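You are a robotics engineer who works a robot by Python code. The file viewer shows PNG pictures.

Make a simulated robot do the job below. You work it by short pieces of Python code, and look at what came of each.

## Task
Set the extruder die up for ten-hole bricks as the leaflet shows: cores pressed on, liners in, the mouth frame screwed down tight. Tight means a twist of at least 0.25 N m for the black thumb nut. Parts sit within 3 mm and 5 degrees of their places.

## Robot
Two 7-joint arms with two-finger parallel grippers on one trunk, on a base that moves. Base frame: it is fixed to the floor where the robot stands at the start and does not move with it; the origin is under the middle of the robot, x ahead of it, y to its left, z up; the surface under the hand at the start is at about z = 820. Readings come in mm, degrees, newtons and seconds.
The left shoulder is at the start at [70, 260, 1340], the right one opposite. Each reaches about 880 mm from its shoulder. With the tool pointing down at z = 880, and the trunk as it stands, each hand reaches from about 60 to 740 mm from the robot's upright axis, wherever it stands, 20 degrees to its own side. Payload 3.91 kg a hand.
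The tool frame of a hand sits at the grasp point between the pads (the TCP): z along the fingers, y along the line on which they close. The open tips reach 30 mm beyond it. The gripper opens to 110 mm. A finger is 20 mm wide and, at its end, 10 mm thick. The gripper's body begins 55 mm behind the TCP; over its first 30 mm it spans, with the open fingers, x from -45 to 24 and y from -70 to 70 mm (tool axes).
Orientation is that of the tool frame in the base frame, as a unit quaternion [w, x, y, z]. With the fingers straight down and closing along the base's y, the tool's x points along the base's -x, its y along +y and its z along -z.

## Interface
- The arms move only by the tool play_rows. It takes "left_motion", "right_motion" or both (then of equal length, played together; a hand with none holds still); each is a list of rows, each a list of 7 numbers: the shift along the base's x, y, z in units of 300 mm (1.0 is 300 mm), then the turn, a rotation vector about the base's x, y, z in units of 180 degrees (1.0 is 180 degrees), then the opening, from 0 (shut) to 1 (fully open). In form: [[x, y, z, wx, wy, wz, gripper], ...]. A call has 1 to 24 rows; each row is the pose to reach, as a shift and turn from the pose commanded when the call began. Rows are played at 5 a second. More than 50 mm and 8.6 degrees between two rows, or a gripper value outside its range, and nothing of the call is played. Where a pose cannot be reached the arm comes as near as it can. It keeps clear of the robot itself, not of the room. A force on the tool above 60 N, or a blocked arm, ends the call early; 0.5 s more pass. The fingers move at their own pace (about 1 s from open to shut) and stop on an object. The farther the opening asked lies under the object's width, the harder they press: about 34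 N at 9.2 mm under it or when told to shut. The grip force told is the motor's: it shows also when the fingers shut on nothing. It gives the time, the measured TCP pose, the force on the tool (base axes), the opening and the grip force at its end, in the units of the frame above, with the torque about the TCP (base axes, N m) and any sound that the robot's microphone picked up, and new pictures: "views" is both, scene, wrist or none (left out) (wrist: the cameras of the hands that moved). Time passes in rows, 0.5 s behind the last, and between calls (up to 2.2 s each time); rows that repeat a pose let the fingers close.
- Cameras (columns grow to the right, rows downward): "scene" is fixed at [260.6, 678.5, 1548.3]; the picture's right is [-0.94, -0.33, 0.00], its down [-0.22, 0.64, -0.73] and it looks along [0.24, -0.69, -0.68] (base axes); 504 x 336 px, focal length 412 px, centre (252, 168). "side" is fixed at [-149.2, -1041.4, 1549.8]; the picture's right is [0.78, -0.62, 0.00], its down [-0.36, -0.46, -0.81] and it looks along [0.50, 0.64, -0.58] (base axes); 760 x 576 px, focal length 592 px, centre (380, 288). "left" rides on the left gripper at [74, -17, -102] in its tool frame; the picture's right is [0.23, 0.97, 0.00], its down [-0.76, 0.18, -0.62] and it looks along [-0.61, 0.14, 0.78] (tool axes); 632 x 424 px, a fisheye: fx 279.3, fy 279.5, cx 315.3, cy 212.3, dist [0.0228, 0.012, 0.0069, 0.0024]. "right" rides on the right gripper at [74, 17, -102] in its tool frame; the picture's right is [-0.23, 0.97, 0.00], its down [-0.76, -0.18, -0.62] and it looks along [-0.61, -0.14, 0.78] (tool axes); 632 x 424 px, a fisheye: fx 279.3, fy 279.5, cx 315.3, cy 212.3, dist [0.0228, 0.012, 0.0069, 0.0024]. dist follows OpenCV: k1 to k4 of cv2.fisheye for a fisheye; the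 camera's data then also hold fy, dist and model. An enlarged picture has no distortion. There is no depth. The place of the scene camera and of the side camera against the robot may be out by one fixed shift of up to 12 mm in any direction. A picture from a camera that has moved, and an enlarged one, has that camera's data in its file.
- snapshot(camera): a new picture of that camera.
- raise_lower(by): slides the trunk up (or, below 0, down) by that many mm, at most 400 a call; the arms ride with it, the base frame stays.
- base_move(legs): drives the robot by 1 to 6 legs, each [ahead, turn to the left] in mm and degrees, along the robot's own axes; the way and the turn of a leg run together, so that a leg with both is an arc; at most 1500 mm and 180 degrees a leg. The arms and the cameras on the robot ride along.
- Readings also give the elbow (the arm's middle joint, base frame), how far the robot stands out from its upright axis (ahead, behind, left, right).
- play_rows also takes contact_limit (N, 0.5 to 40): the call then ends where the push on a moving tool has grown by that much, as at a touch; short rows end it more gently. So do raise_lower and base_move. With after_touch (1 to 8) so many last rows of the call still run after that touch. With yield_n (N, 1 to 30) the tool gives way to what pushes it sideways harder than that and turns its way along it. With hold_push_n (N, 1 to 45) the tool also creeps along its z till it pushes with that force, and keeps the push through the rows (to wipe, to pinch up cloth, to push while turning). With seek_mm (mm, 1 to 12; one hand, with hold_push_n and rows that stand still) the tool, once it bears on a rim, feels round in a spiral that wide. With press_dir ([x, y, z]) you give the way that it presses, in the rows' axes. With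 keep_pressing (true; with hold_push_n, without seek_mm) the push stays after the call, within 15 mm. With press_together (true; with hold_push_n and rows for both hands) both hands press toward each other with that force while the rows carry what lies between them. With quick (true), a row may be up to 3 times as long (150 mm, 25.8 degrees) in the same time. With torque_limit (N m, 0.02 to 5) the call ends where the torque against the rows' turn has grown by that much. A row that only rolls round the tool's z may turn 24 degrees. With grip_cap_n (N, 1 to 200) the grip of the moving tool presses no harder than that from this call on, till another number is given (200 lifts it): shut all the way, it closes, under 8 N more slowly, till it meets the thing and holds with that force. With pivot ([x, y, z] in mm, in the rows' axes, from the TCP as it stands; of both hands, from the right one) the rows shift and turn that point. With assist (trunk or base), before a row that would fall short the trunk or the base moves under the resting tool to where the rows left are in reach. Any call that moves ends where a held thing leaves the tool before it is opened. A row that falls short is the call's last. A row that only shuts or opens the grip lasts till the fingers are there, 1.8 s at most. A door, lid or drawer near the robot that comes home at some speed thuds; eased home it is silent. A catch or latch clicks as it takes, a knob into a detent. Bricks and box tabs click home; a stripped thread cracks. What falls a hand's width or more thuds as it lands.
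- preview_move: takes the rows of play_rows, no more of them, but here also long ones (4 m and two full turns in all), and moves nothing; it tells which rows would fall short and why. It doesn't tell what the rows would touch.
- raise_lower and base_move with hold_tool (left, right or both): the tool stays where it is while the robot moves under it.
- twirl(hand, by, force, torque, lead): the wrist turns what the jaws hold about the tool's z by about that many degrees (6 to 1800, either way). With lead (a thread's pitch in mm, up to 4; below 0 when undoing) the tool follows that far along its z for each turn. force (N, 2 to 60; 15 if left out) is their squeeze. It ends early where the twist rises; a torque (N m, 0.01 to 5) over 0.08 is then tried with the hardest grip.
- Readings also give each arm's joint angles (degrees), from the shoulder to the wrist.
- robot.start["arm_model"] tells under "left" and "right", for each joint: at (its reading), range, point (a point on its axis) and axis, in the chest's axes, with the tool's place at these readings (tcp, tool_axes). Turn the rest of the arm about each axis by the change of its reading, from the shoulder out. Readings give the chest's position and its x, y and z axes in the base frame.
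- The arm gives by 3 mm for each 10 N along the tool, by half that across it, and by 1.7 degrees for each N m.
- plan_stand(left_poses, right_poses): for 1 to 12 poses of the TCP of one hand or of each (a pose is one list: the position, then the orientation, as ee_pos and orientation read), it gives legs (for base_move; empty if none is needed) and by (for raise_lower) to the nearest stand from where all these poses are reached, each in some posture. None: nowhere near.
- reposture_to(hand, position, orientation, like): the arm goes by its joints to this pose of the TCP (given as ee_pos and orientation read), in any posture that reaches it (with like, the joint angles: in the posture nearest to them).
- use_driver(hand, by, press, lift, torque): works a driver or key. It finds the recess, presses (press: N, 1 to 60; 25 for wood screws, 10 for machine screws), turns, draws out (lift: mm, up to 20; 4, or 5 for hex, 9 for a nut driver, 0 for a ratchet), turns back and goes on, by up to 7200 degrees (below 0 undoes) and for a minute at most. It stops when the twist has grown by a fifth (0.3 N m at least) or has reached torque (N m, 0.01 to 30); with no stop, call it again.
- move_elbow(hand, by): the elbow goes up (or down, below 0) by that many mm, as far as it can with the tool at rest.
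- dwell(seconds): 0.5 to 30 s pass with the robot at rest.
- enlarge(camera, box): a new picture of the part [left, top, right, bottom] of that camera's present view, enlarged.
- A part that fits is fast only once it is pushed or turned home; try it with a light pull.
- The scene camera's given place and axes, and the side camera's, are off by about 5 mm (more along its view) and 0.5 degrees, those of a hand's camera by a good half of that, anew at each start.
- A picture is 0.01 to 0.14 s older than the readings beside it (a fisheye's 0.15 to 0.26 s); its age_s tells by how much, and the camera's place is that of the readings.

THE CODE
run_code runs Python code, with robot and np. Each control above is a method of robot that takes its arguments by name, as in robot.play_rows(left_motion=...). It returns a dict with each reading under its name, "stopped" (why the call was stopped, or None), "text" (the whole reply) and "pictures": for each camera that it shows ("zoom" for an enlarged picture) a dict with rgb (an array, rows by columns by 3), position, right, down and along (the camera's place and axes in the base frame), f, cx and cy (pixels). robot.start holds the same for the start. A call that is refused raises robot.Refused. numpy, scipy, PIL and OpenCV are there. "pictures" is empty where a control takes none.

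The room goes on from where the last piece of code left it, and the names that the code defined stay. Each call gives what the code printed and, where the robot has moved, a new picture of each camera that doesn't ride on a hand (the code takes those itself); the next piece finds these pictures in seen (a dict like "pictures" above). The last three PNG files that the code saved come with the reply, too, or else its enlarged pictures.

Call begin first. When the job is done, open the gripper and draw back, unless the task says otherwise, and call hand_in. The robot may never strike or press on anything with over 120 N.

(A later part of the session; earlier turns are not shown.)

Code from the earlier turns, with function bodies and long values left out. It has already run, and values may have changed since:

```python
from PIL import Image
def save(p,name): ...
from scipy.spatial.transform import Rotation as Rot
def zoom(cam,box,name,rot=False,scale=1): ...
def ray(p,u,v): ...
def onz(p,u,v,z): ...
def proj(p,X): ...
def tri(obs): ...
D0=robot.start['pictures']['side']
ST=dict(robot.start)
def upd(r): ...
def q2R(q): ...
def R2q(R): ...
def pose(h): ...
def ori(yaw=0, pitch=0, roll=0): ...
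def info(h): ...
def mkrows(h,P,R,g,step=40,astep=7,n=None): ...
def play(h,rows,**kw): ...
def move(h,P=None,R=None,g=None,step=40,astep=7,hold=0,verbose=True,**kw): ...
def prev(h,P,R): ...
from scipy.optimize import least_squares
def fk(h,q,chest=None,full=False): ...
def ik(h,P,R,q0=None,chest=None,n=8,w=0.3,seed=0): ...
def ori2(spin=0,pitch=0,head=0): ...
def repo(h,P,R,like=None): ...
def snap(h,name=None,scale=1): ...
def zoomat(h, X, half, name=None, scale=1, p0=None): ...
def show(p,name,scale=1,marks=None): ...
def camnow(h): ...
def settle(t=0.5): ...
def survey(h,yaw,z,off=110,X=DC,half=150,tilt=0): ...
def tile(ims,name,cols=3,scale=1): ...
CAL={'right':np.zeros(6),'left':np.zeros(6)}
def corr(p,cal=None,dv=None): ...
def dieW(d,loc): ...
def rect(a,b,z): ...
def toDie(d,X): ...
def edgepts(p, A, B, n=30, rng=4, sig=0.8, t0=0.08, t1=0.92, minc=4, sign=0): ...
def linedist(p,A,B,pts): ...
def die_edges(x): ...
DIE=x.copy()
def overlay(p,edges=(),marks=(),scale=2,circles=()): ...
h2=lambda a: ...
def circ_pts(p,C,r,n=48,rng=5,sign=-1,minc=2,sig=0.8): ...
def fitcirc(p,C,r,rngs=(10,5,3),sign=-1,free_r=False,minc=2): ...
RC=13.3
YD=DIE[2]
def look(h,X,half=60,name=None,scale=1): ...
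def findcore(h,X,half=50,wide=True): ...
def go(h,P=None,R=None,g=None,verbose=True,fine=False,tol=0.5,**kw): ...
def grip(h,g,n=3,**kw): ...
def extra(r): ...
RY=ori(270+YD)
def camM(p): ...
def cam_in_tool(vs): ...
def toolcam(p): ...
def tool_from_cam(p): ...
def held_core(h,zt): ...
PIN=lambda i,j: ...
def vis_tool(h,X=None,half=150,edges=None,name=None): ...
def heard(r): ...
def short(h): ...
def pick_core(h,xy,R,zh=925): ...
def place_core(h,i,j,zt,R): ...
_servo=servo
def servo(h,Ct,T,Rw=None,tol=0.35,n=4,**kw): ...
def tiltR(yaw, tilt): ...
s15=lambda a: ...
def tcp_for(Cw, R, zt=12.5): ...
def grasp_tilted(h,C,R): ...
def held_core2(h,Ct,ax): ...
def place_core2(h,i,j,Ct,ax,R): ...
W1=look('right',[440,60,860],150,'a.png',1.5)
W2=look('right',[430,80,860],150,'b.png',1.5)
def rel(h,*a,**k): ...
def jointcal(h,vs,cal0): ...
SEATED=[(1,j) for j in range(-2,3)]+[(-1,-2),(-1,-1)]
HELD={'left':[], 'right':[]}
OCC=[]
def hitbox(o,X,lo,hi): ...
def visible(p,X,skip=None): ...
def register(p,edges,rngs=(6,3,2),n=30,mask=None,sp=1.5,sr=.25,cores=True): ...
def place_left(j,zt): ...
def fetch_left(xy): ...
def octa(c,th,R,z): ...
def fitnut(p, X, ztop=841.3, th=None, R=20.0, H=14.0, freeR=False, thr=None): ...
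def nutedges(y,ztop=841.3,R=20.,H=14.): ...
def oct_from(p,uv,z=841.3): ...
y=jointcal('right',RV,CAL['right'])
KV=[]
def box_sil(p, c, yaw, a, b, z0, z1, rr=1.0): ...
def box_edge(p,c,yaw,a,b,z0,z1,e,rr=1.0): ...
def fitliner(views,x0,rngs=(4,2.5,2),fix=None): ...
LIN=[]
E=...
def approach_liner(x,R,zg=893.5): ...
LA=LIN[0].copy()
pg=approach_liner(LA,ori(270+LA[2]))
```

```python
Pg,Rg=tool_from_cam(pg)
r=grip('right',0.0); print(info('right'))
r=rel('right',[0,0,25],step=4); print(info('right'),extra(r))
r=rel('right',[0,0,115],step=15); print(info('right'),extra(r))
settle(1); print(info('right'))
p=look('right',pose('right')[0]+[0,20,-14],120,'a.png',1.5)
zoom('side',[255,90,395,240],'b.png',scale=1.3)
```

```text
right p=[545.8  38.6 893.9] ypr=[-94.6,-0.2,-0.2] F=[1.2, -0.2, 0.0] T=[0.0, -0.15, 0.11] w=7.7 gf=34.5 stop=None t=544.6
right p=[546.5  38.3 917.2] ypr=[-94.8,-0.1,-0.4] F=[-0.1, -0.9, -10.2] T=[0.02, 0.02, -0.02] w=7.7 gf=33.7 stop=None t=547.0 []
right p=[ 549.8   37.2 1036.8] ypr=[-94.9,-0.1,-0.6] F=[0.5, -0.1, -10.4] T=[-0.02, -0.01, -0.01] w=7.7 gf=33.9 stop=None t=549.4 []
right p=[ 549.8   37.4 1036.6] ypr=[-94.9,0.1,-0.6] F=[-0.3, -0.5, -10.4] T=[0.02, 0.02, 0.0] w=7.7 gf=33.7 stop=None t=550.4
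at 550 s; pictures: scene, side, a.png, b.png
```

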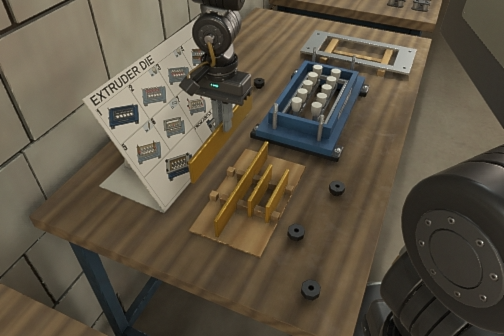

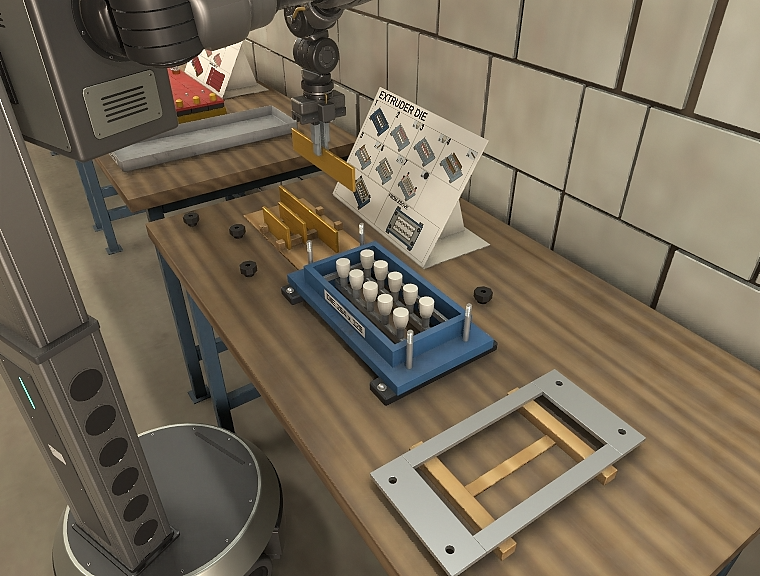

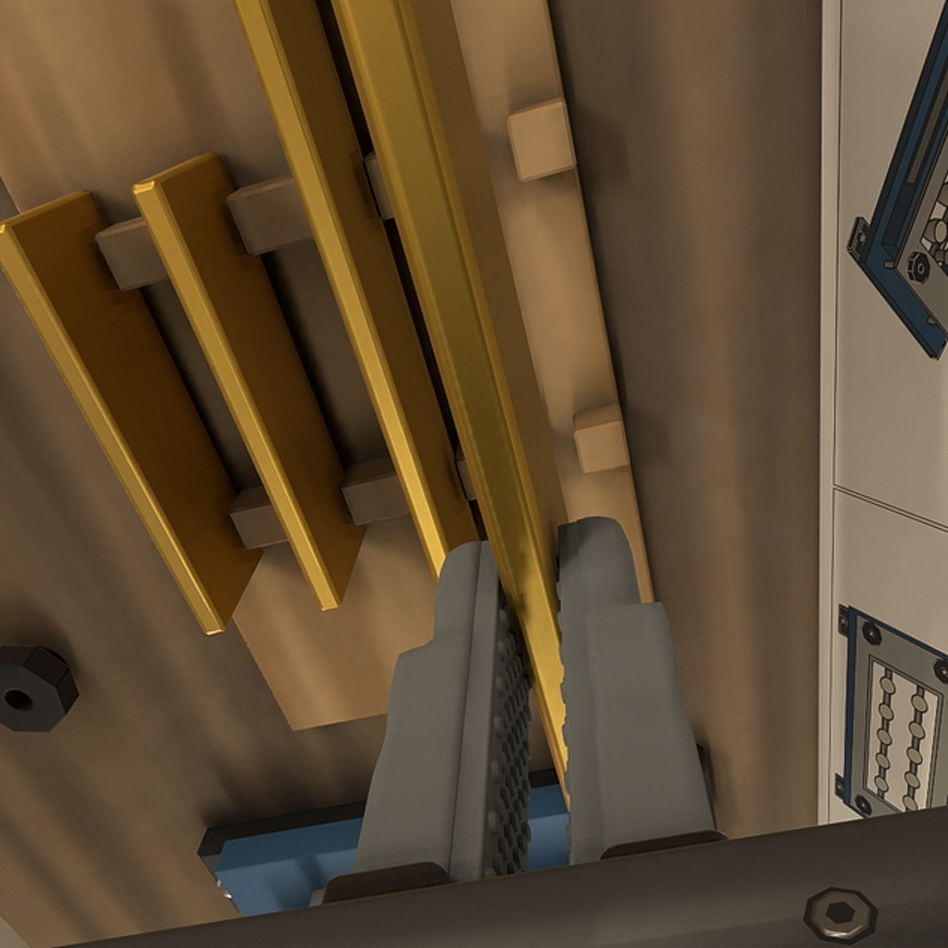

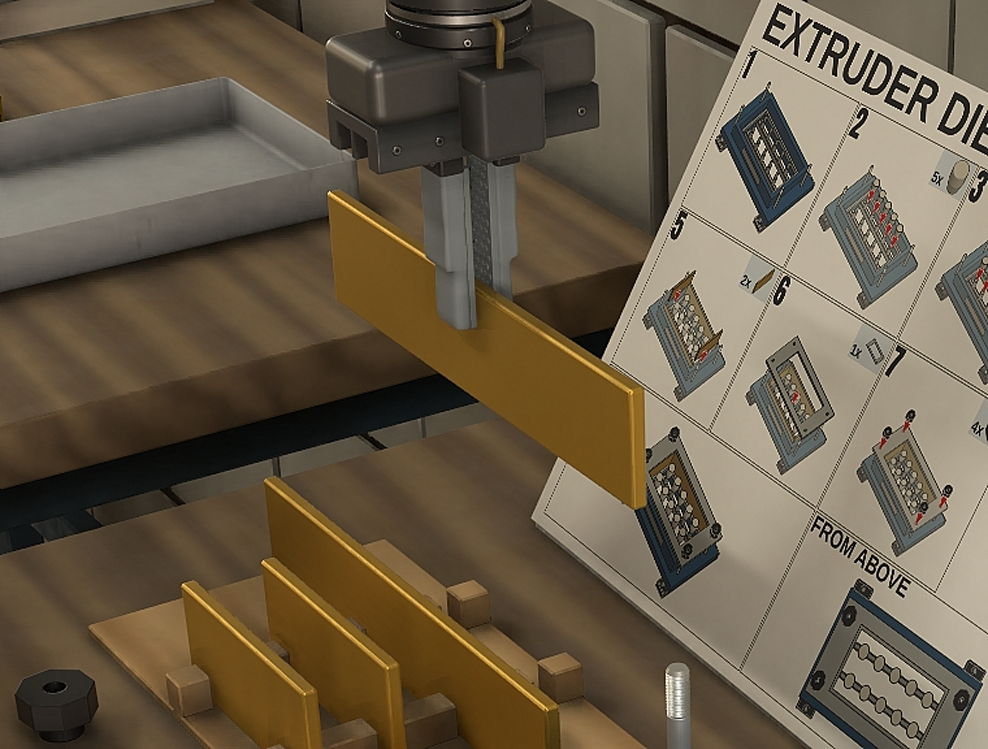

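```python
def liner_in_tool(x,Pg,Rg):
    c=Rg.inv().apply(np.array([x[0],x[1],879.5])-Pg); c[1]=0
    up=Rg.inv().apply([0,0,1.]); up[1]=0; up/=np.linalg.norm(up)
    return c,up     # top centre, up direction
def Rgoal(yaw,up):
    # tool orientation with the liner upright
    a=np.degrees(np.arctan2(-up[0],-up[2]))
    return ori(yaw)*Rot.from_euler('y',-a,degrees=True)
Lc,Lup=liner_in_tool(LA,Pg,Rg); RL=Rgoal(270+YD,Lup); print(Lc,Lup,RL.apply(Lup))
HELD['right']=[((-142,-5.5,12),(142,5.5,73))]
Tl=dieW(DIE,[67,0,904])
Lb=Lc-Lup*56
go('right',Tl+[0,0,62]-RL.apply(Lb),RL,step=25)
go('right',Tl+[0,0,15]-RL.apply(Lb),RL,step=15)
Pt,Rt,d=_servo('right',Lb,Tl,RL,tol=.8,n=3,name='a.png')
def sidezoom(box):
    p=dict(robot.enlarge(camera='side',box=box)['pictures']['zoom']); p['hand']='side'; return p
ps=sidezoom([330,200,490,370]); show(ps,'b.png',1.6)
```

```text
[ 0.65  0.   13.91] [ 0.  0. -1.] [-0.  0.  1.]
right p=[ 482.3 -348.2 1035.6] ypr=[-94.6,-0.3,-0.2] F=[-0.1, -0.4, -10.2] T=[0.05, 0.02, -0.02] w=7.7 gf=34.4 stop=None t=555.1
right p=[ 492.5 -347.3  987.6] ypr=[-94.8,-0.1,0.6] F=[0.3, 0.7, -10.0] T=[-0.01, 0.04, -0.01] w=7.7 gf=34.1 stop=None t=557.0
  servo [ -3.89  -0.96 -13.6 ] [0.   0.53 0.11] dv [-1.06  0.2   0.11  0.04  0.12  0.03] 170 read-vis [-0.08  0.99  0.09]
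  servo [-0.8   0.77  1.54] [0.18 0.01 0.08] dv [-1.63 -0.34  0.39  0.    0.01  0.02] 152 read-vis [-0.63  1.6  -0.48]
  servo [ 0.02 -2.    0.04] [0.07 0.04 0.12] dv [-1.22 -0.72 -0.87 -0.02  0.09 -0.08] 95 read-vis [-0.36 -2.83  0.03]
  servo [ 0.13  2.52 -0.22] [0.21 0.04 0.07] dv [-0.29  0.89  0.45 -0.11  0.07 -0.  ] 152 read-vis [0.73 1.22 0.17]
at 560 s; pictures: scene, side, a.png, b.png
```

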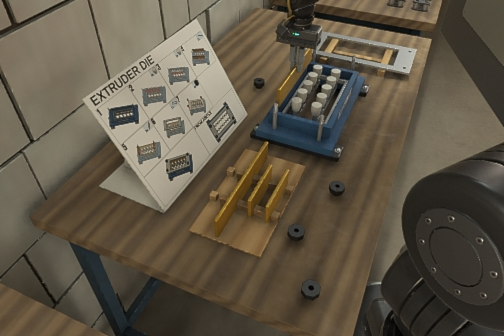

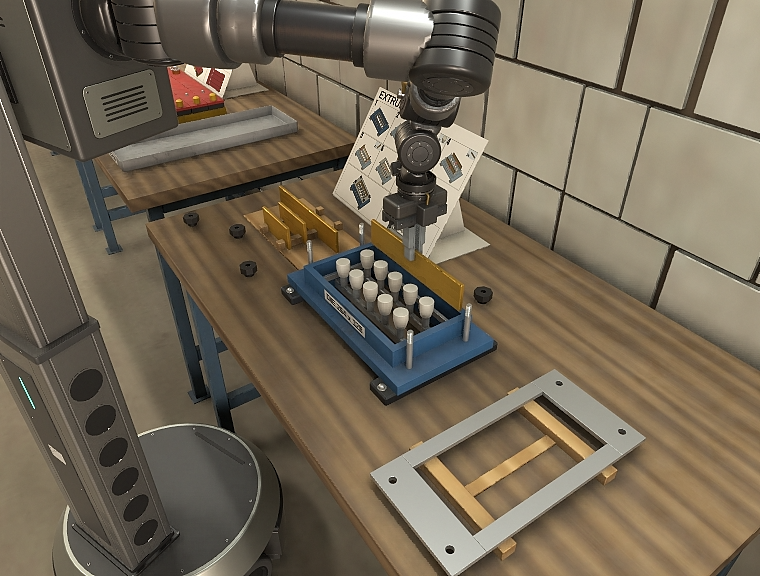

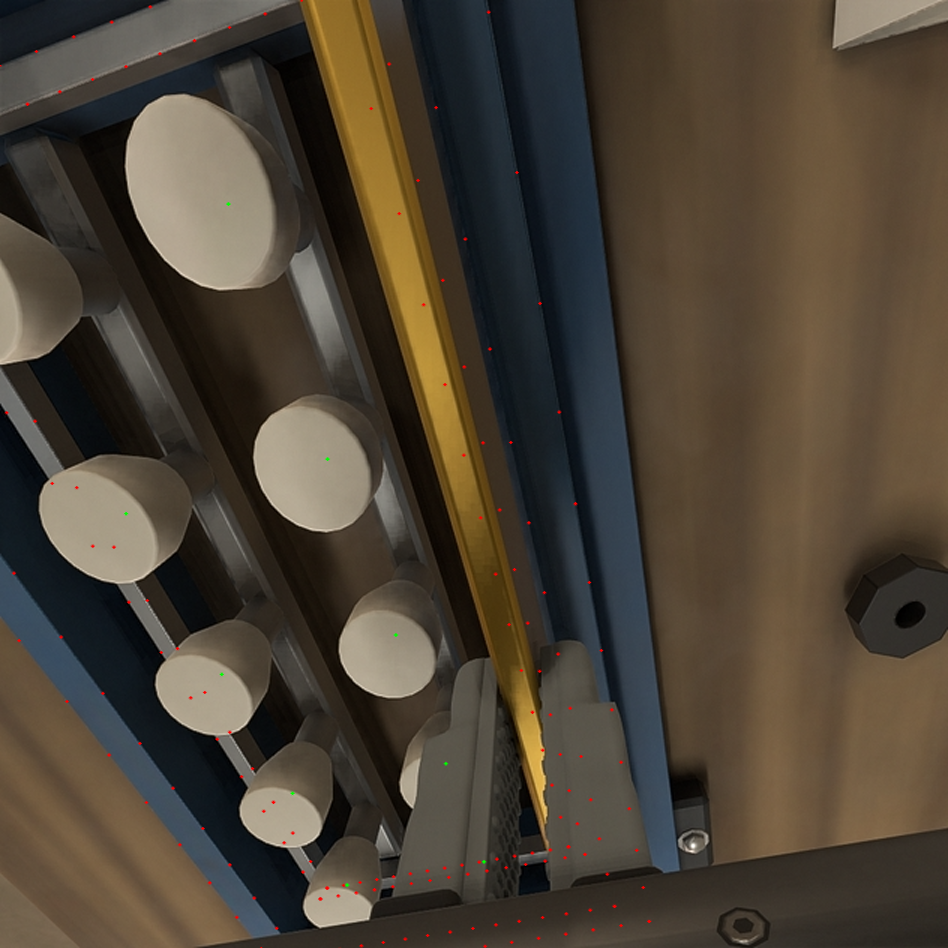

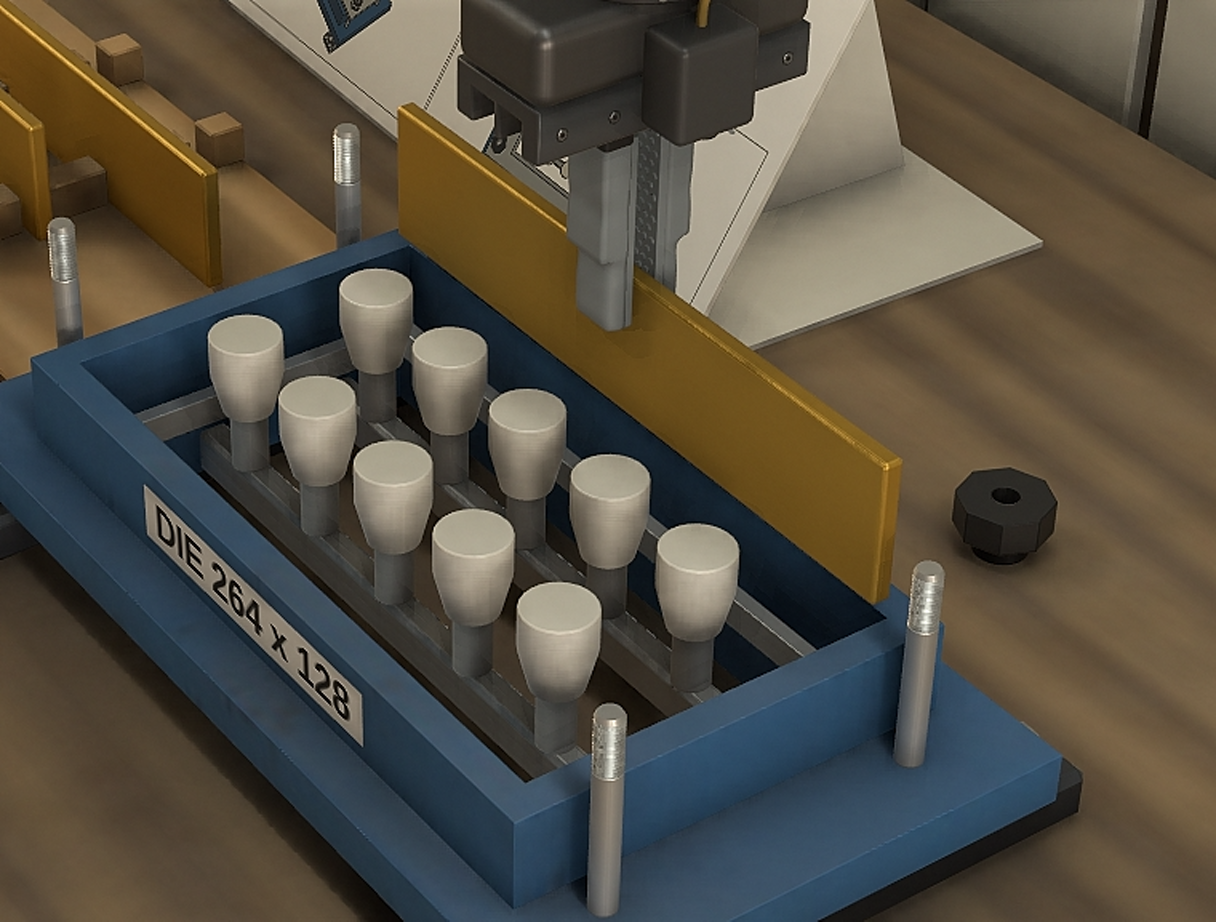

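```python
def register_ms(p,E,**kw):
    pr,dv,ni,nn=register(p,E,**kw); best=(ni,pr,dv,nn)
    if ni<.8*nn:
        Pt,Rt=tool_from_cam(p); M=camM(p)
        for s in ([2,0,0],[-2,0,0],[0,1.5,0],[0,-1.5,0]):
            d0=np.r_[M.T@Rt.apply(s),0,0,0]; pr,dv,ni,nn=register(corr(p,np.zeros(6),d0),E,**kw)
            if ni>best[0]: best=(ni,pr,dv+d0,nn)
            if best[0]>.8*best[3]: break
    return best[1],best[2],best[0],best[3]
def vis_tool(h,X=None,half=150,edges=None,name=None):
    if X is None:
        P,R=pose(h); X=P+R.apply([40,0,70])
    p=look(h,X,half); E=die_edges(DIE) if edges is None else edges
    pr,dv,ni,nn=register_ms(p,E,rngs=(8,4,2)); Pt,Rt=tool_from_cam(pr)
    if name: Image.fromarray(overlay(pr,E,scale=1.5)).save(name)
    return Pt,Rt,dv,(ni,nn),pr
# side camera
s16=lambda a:((a[0]+.5)/1.6-.5,(a[1]+.5)/1.6-.5)
WI=dieW(DIE,rect(DIE[7],DIE[8],DIE[9])); WO=dieW(DIE,rect(DIE[7]+DIE[10],DIE[8]+DIE[10],DIE[9]))
sp_=[(WI[1],(882,618)),(WI[2],(528,782)),(WI[3],(80,362)),(WO[2],(514,821)),(WO[3],(31,357)),(WI[0],(410,247))]+[(PIN(i,j)+[0,0,13.5],uv) for i,j,uv in [(1,2,(376,287)),(1,-2,(698,546)),(-1,2,(246,334)),(-1,-2,(559,606))]]
o=least_squares(lambda c:np.r_[np.concatenate([proj(corr(ps,c),X)-s16(uv) for X,uv in sp_]),c[:3]/10,c[3:]/.5],np.zeros(6)); print(o.x,o.fun.std()); CAL['side']=o.x
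def sidereg(ps,c0):
    E=die_edges(DIE); E=[E[k] for k in (9,10,11,13,14,15)]
    for rng in (3,2):
        q=corr(ps,c0); OB=[(A,B,edgepts(q,A,B,n=30,rng=rng,minc=3)) for A,B in E]; CB=[]
        for (i,j) in SEATED:
            C=PIN(i,j)+[0,0,13.5]; pts=circ_pts(q,C,RC,n=32,rng=rng,minc=12,sign=-1); CB.append((C,pts))
        def res(c):
            q=corr(ps,c); return np.r_[np.concatenate([linedist(q,A,B,pts) for A,B,pts in OB]+[np.array([np.linalg.norm(onz(q,u,v,C[2])-C)-RC for u,v in pts])*1.2 for C,pts in CB]),c[:3]/10,c[3:]/.5]
        o=least_squares(res,c0,loss='cauchy',f_scale=.5); c0=o.x
    return c0,(np.abs(o.fun)<.6).mean()
c0,f=sidereg(ps,CAL['side']); print(c0,f); CAL['side']=c0
def liner_edges_tool(Pt,Rt,c,up,hl,ht=4.,H=56.):
    ex=np.cross([0,1,0],up); ex/=np.linalg.norm(ex); ey=np.array([0,1.,0])
    W=lambda a,b,z:Pt+Rt.apply(c+ex*a+ey*b-up*z)
    E=[]
    for s in(-1,1):
        for t in(-1,1): E.append((W(s*hl,t*ht,0),W(s*hl,t*ht,H)))
        for z in(0,H): E.append((W(-hl,s*ht,z),W(hl,s*ht,z))); E.append((W(s*hl,-ht,z),W(s*hl,ht,z)))
    return E
Pt,Rt,dv,ni,pr=vis_tool('right'); print(toDie(DIE,Pt+Rt.apply(Lb)),dv,ni)
E=liner_edges_tool(Pt,Rt,Lc,Lup,140)
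ps=sidezoom([425,255,485,330]); Image.fromarray(overlay(corr(ps),E+die_edges(DIE)[8:],scale=1.5)).save('a.png')
ps=sidezoom([345,210,405,270]); Image.fromarray(overlay(corr(ps),E+die_edges(DIE)[8:],scale=1.5)).save('b.png')
Image.fromarray(overlay(pr,E,scale=1.5)).save('c.png')
```

```text
[-1.31  2.75 -1.99 -0.04  0.56  0.19] 0.6628680980149873
[3.48 4.15 6.2  0.04 0.32 0.31] 0.9552941176470588
[ 67.08  -2.53 904.22] [-0.28  0.9   0.45 -0.11  0.07 -0.  ] (np.int64(149), 155)
at 560 s; pictures: a.png, b.png, c.png
```

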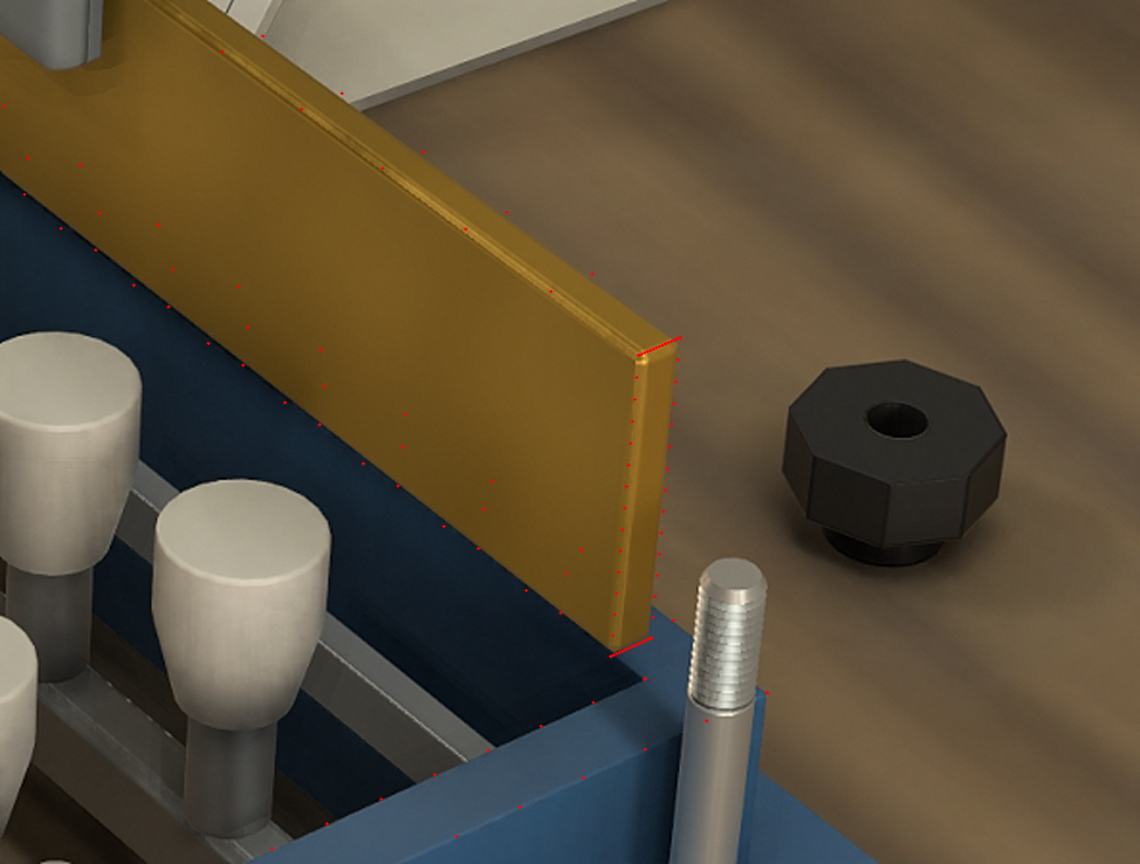

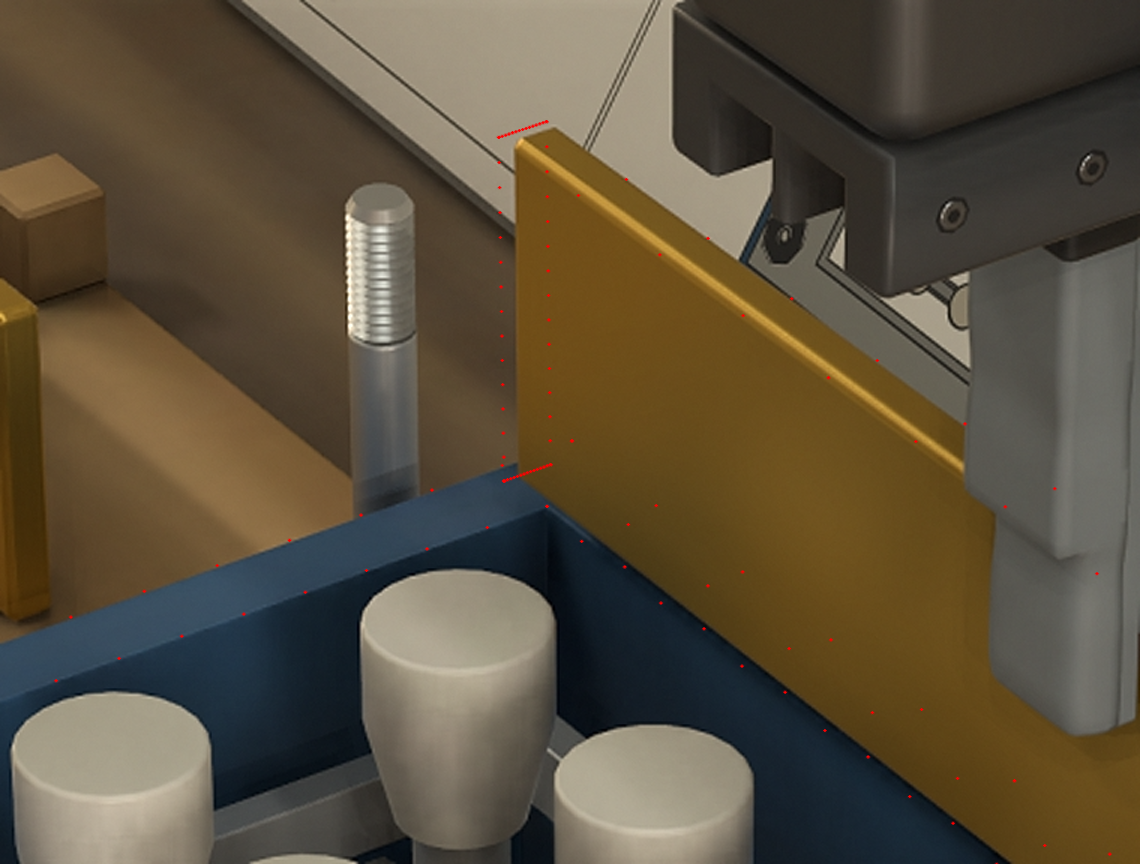

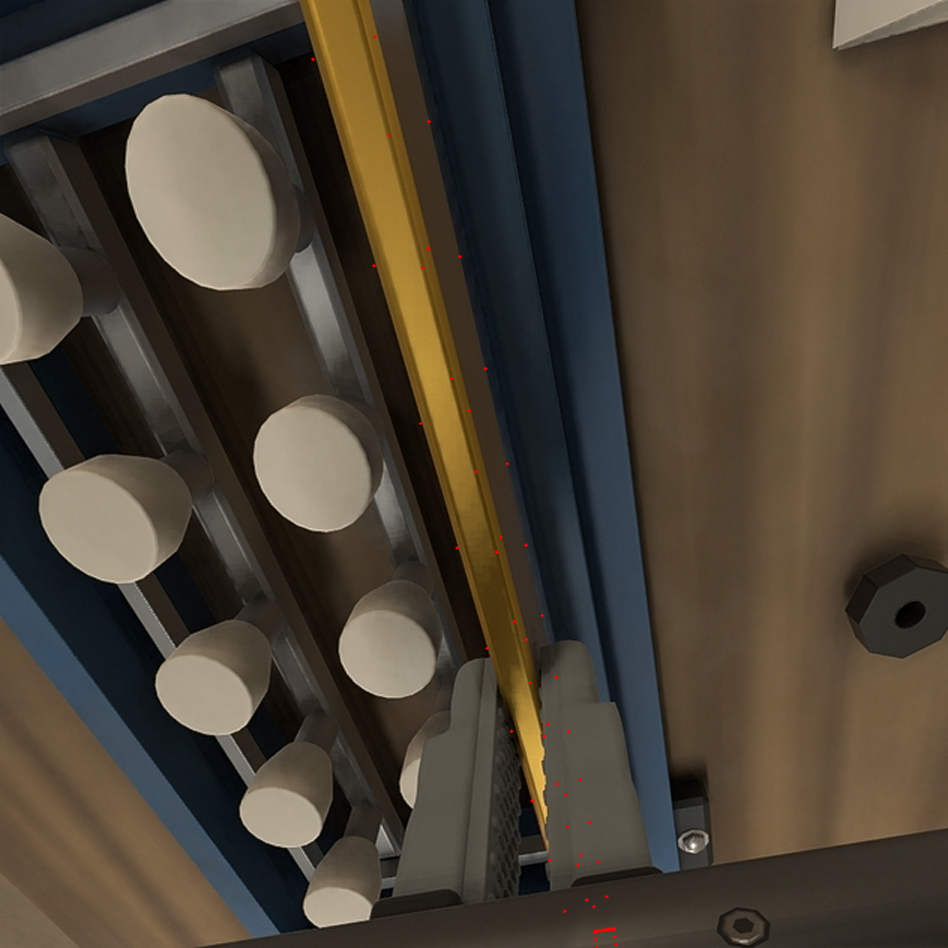

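```python
Lc=Lc+[-1.2,0,0]; Lb=Lc-Lup*56
def lstate(h='right'):
    Pt,Rt,dv,ni,pr=vis_tool(h); X=toDie(DIE,Pt+Rt.apply(Lb)); rv=np.degrees((RL*Rt.inv()).as_rotvec()); print(' liner at',X,'rv',rv,ni,'F',ST[h+'_contact_force'],'T',ST[h+'_wrist_torque']); return X,rv,Pt,Rt
Pt,Rt,d=_servo('right',Lb,dieW(DIE,[67,0,900]),RL,tol=.7,n=4)
r=rel('right',[0,0,-20],step=2,hold=0,contact_limit=4); print(r['stopped'],heard(r)); settle()
X,rv,Pt,Rt=lstate()
ps=sidezoom([330,200,490,370]); show(ps,'b.png',1.6)
```

```text
servo [ 0.22  3.72 -4.22] [0.2  0.04 0.07] dv [-0.28  0.9   0.45 -0.11  0.07 -0.  ] (np.int64(149), 156) read-vis [0.73 1.22 0.16]
  servo [ 1.01 -0.39  0.44] [ 0.12 -0.02 -0.37] dv [-1.16  0.85 -0.27  0.01  0.02  0.03] (np.int64(149), 163) read-vis [-0.84 -0.08  0.22]
  servo [-0.23  0.02 -0.21] [ 0.07 -0.11  0.1 ] dv [-0.83  0.49  0.64 -0.03  0.12 -0.02] (np.int64(152), 154) read-vis [-0.5   1.59 -0.12]
None []
 liner at [ 67.58   3.08 880.61] rv [-0.1  -0.08  0.11] (np.int64(62), 77) F [-0.3, -0.3, -9.9] T [0.02, 0.0, 0.03]
at 566 s; pictures: scene, side, b.png
```

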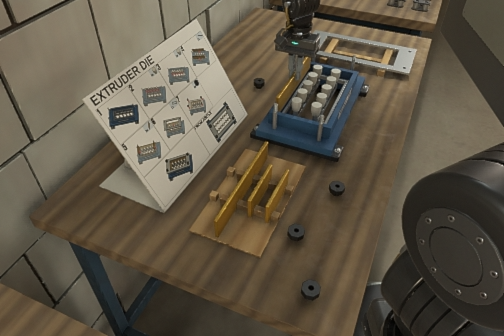

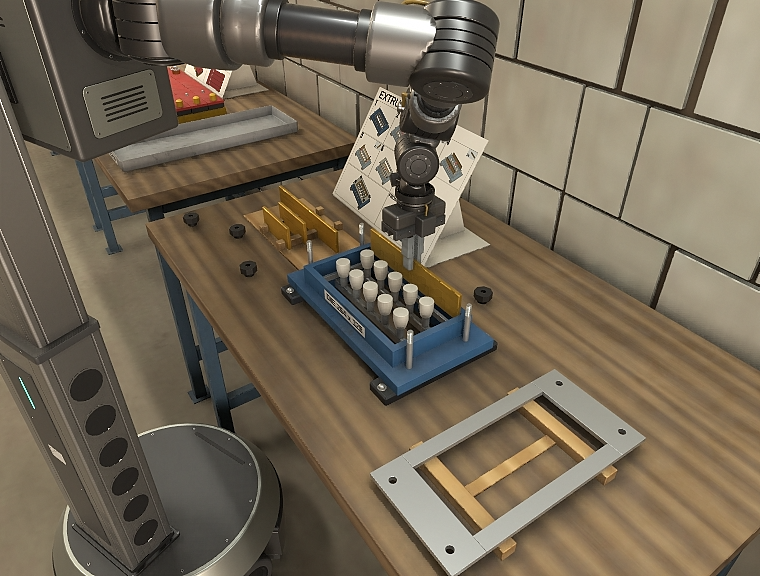

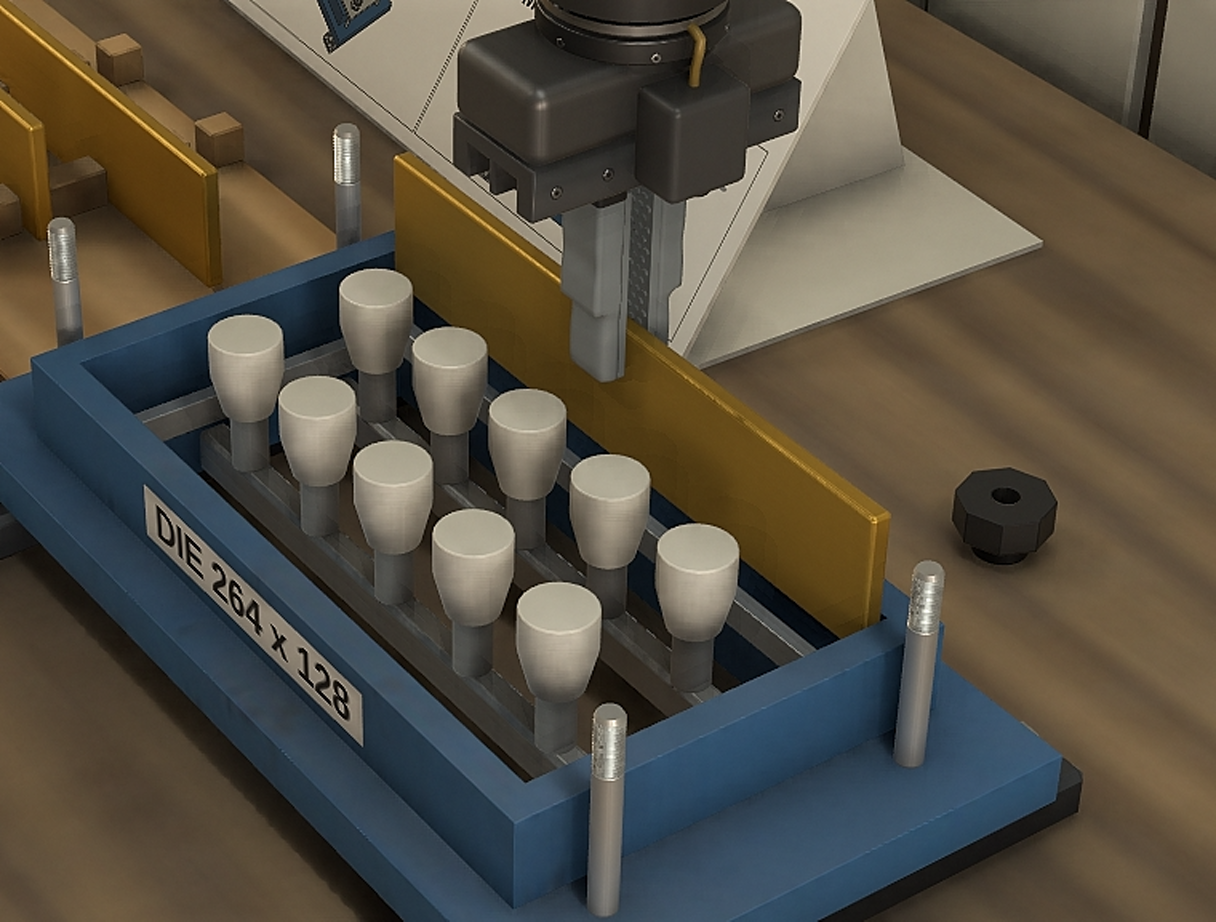

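```python
def register_ms(p,E,**kw):
    Pt,Rt=tool_from_cam(p); M=camM(p); best=None
    for s in ([0,0,0],[1.5,0,0],[-1.5,0,0],[3,0,0],[-3,0,0],[0,1.5,0],[0,-1.5,0]):
        d0=np.r_[M.T@Rt.apply(s),0,0,0]; pr,dv,ni,nn=register(corr(p,np.zeros(6),d0),E,**kw)
        if best is None or ni>best[0]: best=(int(ni),pr,dv+d0,nn)
        if best[0]>.85*best[3] and best[0]>125: break
    return best[1],best[2],best[0],best[3]
X,rv,Pt,Rt=lstate()
ex=dieW(DIE,[1,0,0])-dieW(DIE,[0,0,0]); ey=dieW(DIE,[0,1,0])-dieW(DIE,[0,0,0])
r=rel('right',ex*(68.5-X[0])+ey*np.clip(-X[1],-1,1)); X,rv,Pt,Rt=lstate()
r=rel('right',[0,0,-28],step=2,hold=0,contact_limit=7); print(r['stopped'],heard(r)); settle()
X,rv,Pt,Rt=lstate()
ps=sidezoom([330,200,490,370]); show(ps,'b.png',1.6)
```

```text
liner at [ 67.65   0.28 880.43] rv [-0.01 -0.18  0.07] (108, 112) F [-0.3, -0.3, -9.9] T [0.02, 0.0, 0.03]
 liner at [ 68.09  -0.22 880.7 ] rv [-0.01 -0.24 -0.1 ] (108, 112) F [-0.3, 0.3, -11.3] T [0.0, 0.01, 0.13]
stopped in row 14 (right hand): the force on the tool changed by as much as was asked; the commanded pose now lies on the row's line, as far along as the tool got []
 liner at [ 67.72   0.61 858.03] rv [ 0.06 -0.18  0.07] (63, 66) F [-0.4, -1.5, -10.9] T [0.01, -0.05, 0.1]
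at 571 s; pictures: scene, side, b.png
```

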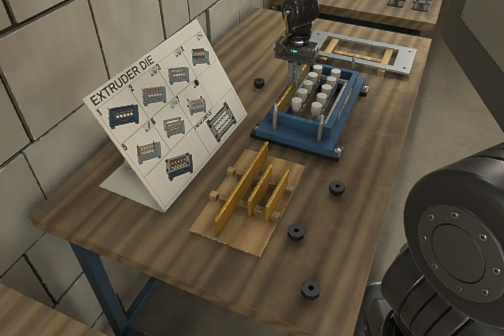

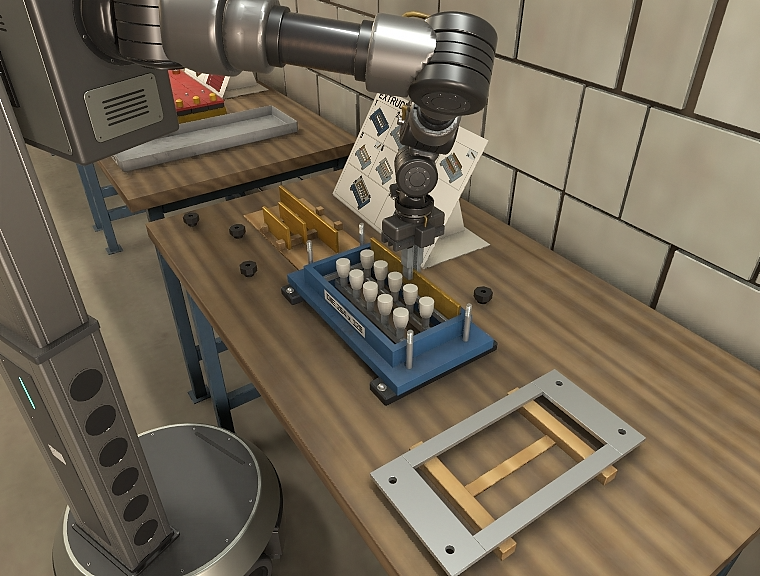

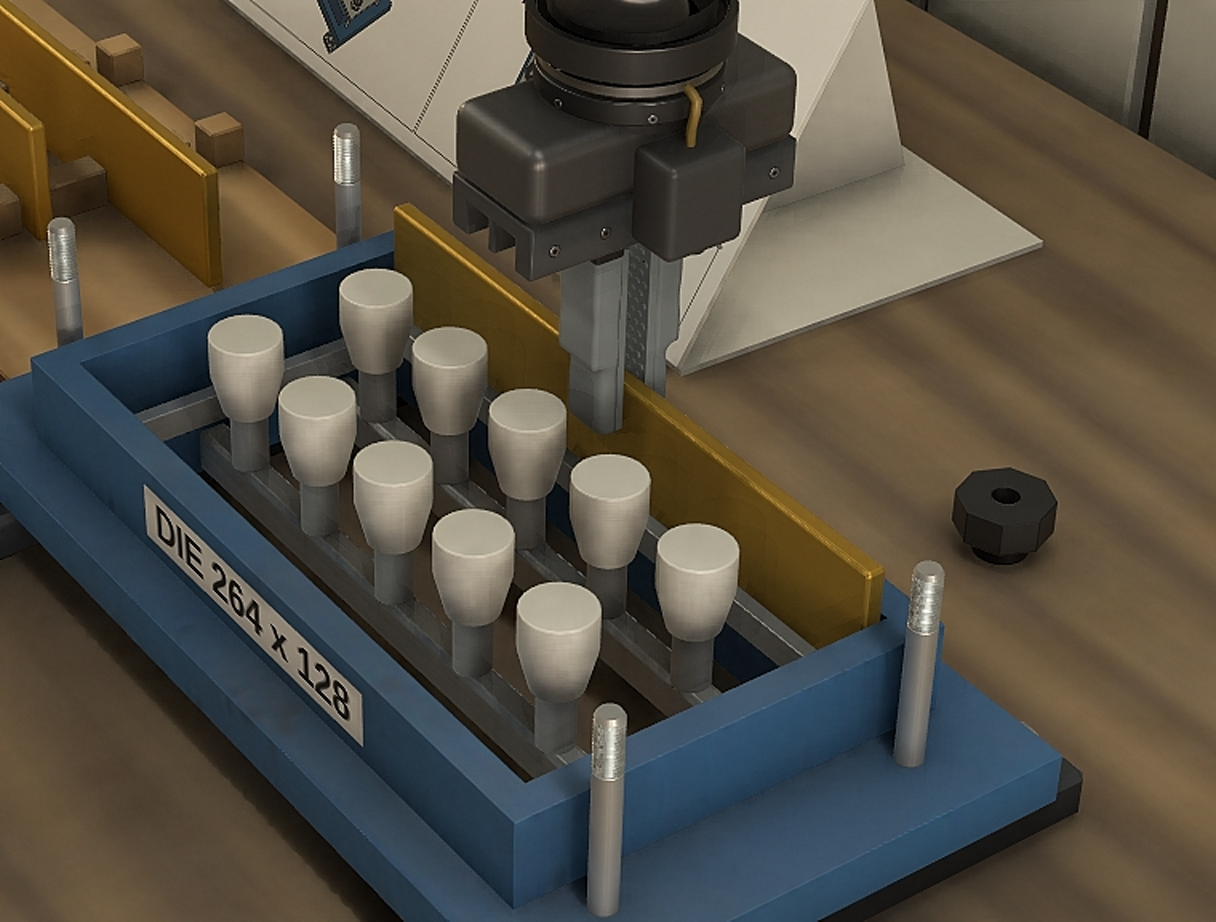

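```python
r=rel('right',ex*1.0+[0,0,-3.5],step=1); X,rv,Pt,Rt=lstate()
r=grip('right',0.18); print(info('right'))
rel('right',[0,0,30],step=6); rel('right',[0,0,70],step=20); HELD['right']=[]
OCC.append(((63.5,-140,858),(72.5,140,915)))
Pt,Rt,dv,ni,pr=vis_tool('right'); print(ni)
c=dieW(DIE,np.array([[71.3,139,914.5],[71.3,-139,914.5],[65.3,-139,914.5],[65.3,139,914.5]])); Image.fromarray(overlay(pr,[(c[k],c[(k+1)%4]) for k in range(4)],scale=1.5)).save('a.png')
go('right',[500,-100,1020],RY,g=.27,verbose=False)
LB=LIN[1].copy()
pg=approach_liner(LB,ori(270+LB[2]))
```

```text
liner at [ 67.84   0.62 858.06] rv [ 0.09 -0.06  0.01] (62, 65) F [-0.9, -4.1, -0.9] T [0.02, 0.01, 0.03]
right p=[ 490.5 -346.6  928.5] ypr=[-94.8,-0.2,-0.2] F=[0.1, 0.1, -0.2] T=[-0.03, -0.05, 0.0] w=19.7 gf=0.1 stop=None t=575.0
(259, 272)
every row is in reach
  d [  0.06  -0.52 -41.88] [ 0.27  0.31 -0.3 ]
  d [ -1.29   1.26 -23.43] [-0.01  0.04  0.3 ]
  d [ 0.06 -1.3   1.48] [-0.08  0.08 -0.15]
  d [1.33 0.54 0.21] [-0.04  0.05 -0.05]
 at [ 2.12 -0.21  1.5 ] [-0.02  0.07 -0.15]
at 589 s; pictures: scene, side, a.png
```

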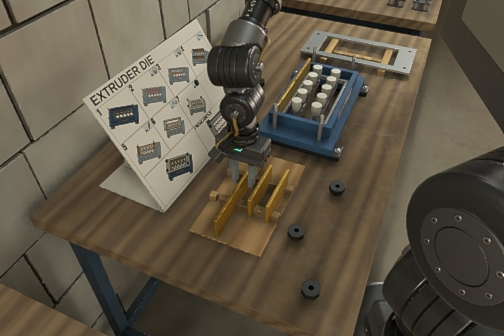

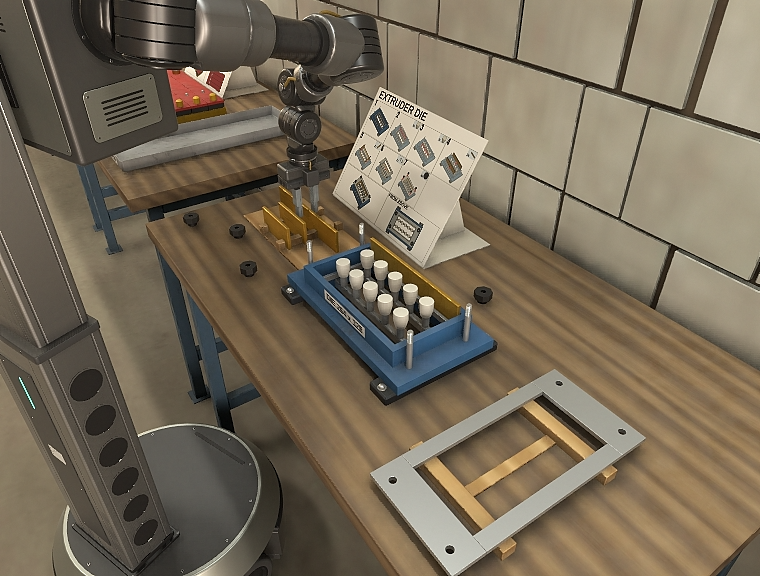

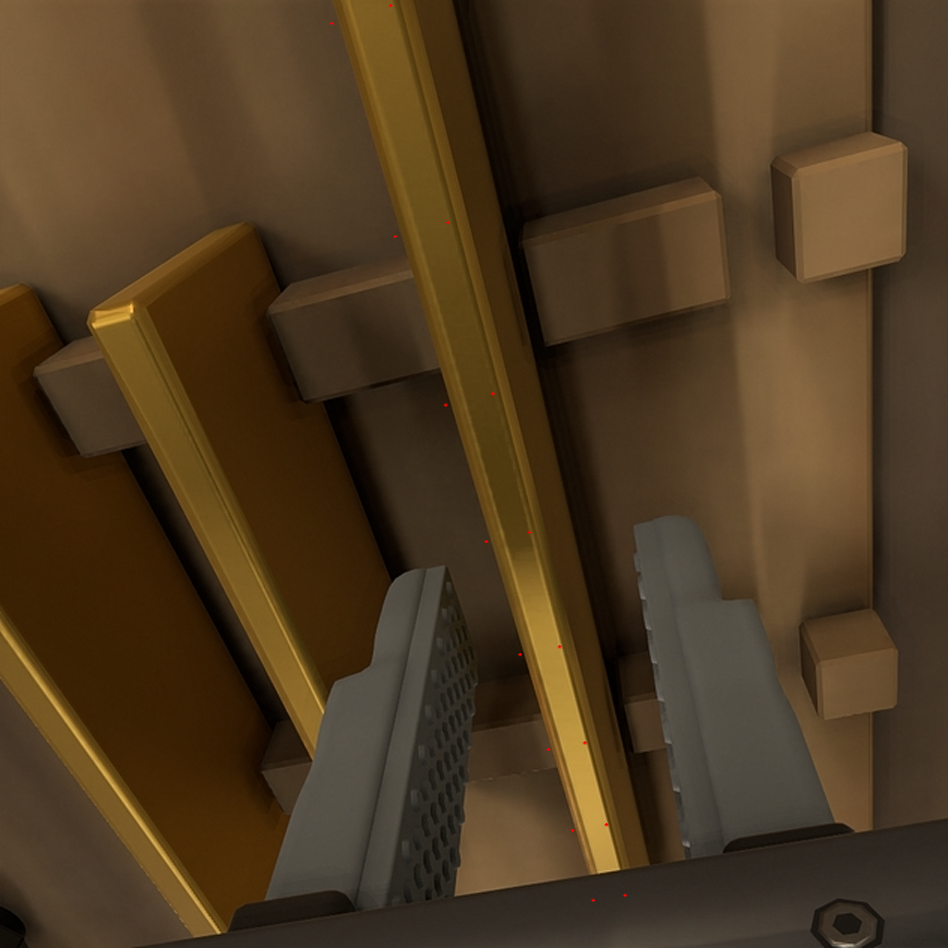

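```python
def lift_liner(x,pg):
    Pg,Rg=tool_from_cam(pg)
    r=grip('right',0.0); print(info('right')); assert 6.5<ST['right_width']<9
    r=rel('right',[0,0,25],step=4); print(short('right'),heard(r))
    r=rel('right',[0,0,115],step=15); print(short('right'),heard(r))
    return liner_in_tool(x,Pg,Rg)
Lc,Lup=lift_liner(LB,pg); RL=Rgoal(270+YD,Lup); Lb=Lc-Lup*56; print(Lc,Lup)
HELD['right']=[((-142,-5.5,12),(142,5.5,73))]
Tl=dieW(DIE,[-67,0,904])
print(prev('right',Tl+[0,0,60]-RL.apply(Lb),RL))
go('right',[420,-150,1035],RL,step=25)
go('right',Tl+[0,0,55]-RL.apply(Lb),RL,step=25); print(ST['right_joint angles'])
go('right',Tl+[0,0,12]-RL.apply(Lb),RL,step=10)
Pt,Rt,d=_servo('right',Lb,Tl,RL,tol=1,n=2,name='c.png')
E=liner_edges_tool(Pt,Rt,Lc,Lup,139)
def ends_side(E,pts):
    for X,name in zip(pts,['a.png','b.png']):
        u,v=proj(D0,X); ps=sidezoom([int(u-28),int(v-28),int(u+28),int(v+28)]); Image.fromarray(overlay(corr(ps),E+die_edges(DIE)[8:],scale=1.5)).save(name)
ends_side(E,[dieW(DIE,[-67,-135,925]),dieW(DIE,[-67,135,925])])
```

```text
right p=[503.4  45.4 895.5] ypr=[-94.5,-0.0,0.0] F=[-0.2, 0.1, 0.0] T=[0.01, 0.03, -0.04] w=7.8 gf=33.7 stop=None t=589.9
p=[504.7  43.3 919.3] F=[0.1, 1.2, -9.5] w=7.8 gf=34.1 t=592.2 []
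p=[ 504.3   45.2 1032.1] F=[0.3, 0.2, -10.5] w=7.8 gf=34.1 t=595.4 []
[ 0.03  0.   15.5 ] [ 0.  0. -1.]
right hand would fall short: row 5, 6 (row 5: joint 3, 4 at its end (1 is at the shoulder); short by 9.0 mm and 0.0 degrees; another posture of the arm reaches the last pose; with assist the robot looks for a place from which the rows are in reach)
right p=[ 418.2 -148.7 1035.9] ypr=[-94.5,-0.0,0.0] F=[0.7, -0.7, -9.1] T=[0.03, 0.01, 0.01] w=7.8 gf=34.1 stop=None t=598.4
!! ['right hand out of reach, approached as far as the arm can: row 6 (row 6: joint 3, 4 at its end (1 is at the shoulder); short by 25.0 mm and 0.0 degrees)']
right p=[ 382.5 -270.3 1032.6] ypr=[-94.6,-0.3,-0.2] F=[-0.5, 0.1, -10.4] T=[0.0, -0.02, 0.0] w=7.8 gf=34.0 stop=None t=600.7
[109.7, 58.0, -145.5, 143.9, -56.3, -22.8, -84.6]
right p=[ 355.5 -338.9  988. ] ypr=[-94.8,0.1,-0.2] F=[0.3, 0.2, -10.2] T=[0.0, -0.02, -0.02] w=7.8 gf=33.7 stop=None t=605.8
  servo [ -0.23   1.75 -12.47] [ 0.12 -0.11  0.12] dv [-0.44  0.26 -0.5  -0.01  0.05  0.03] (104, 112) read-vis [-0.7   0.55  0.03]
  servo [ 0.13 -0.29 -0.64] [ 0.15 -0.13  0.05] dv [ 0.1  -0.3   0.3  -0.09  0.03  0.06] (87, 93) read-vis [-0.35  0.67  0.76]
at 610 s; pictures: scene, side, c.png, a.png, b.png
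```

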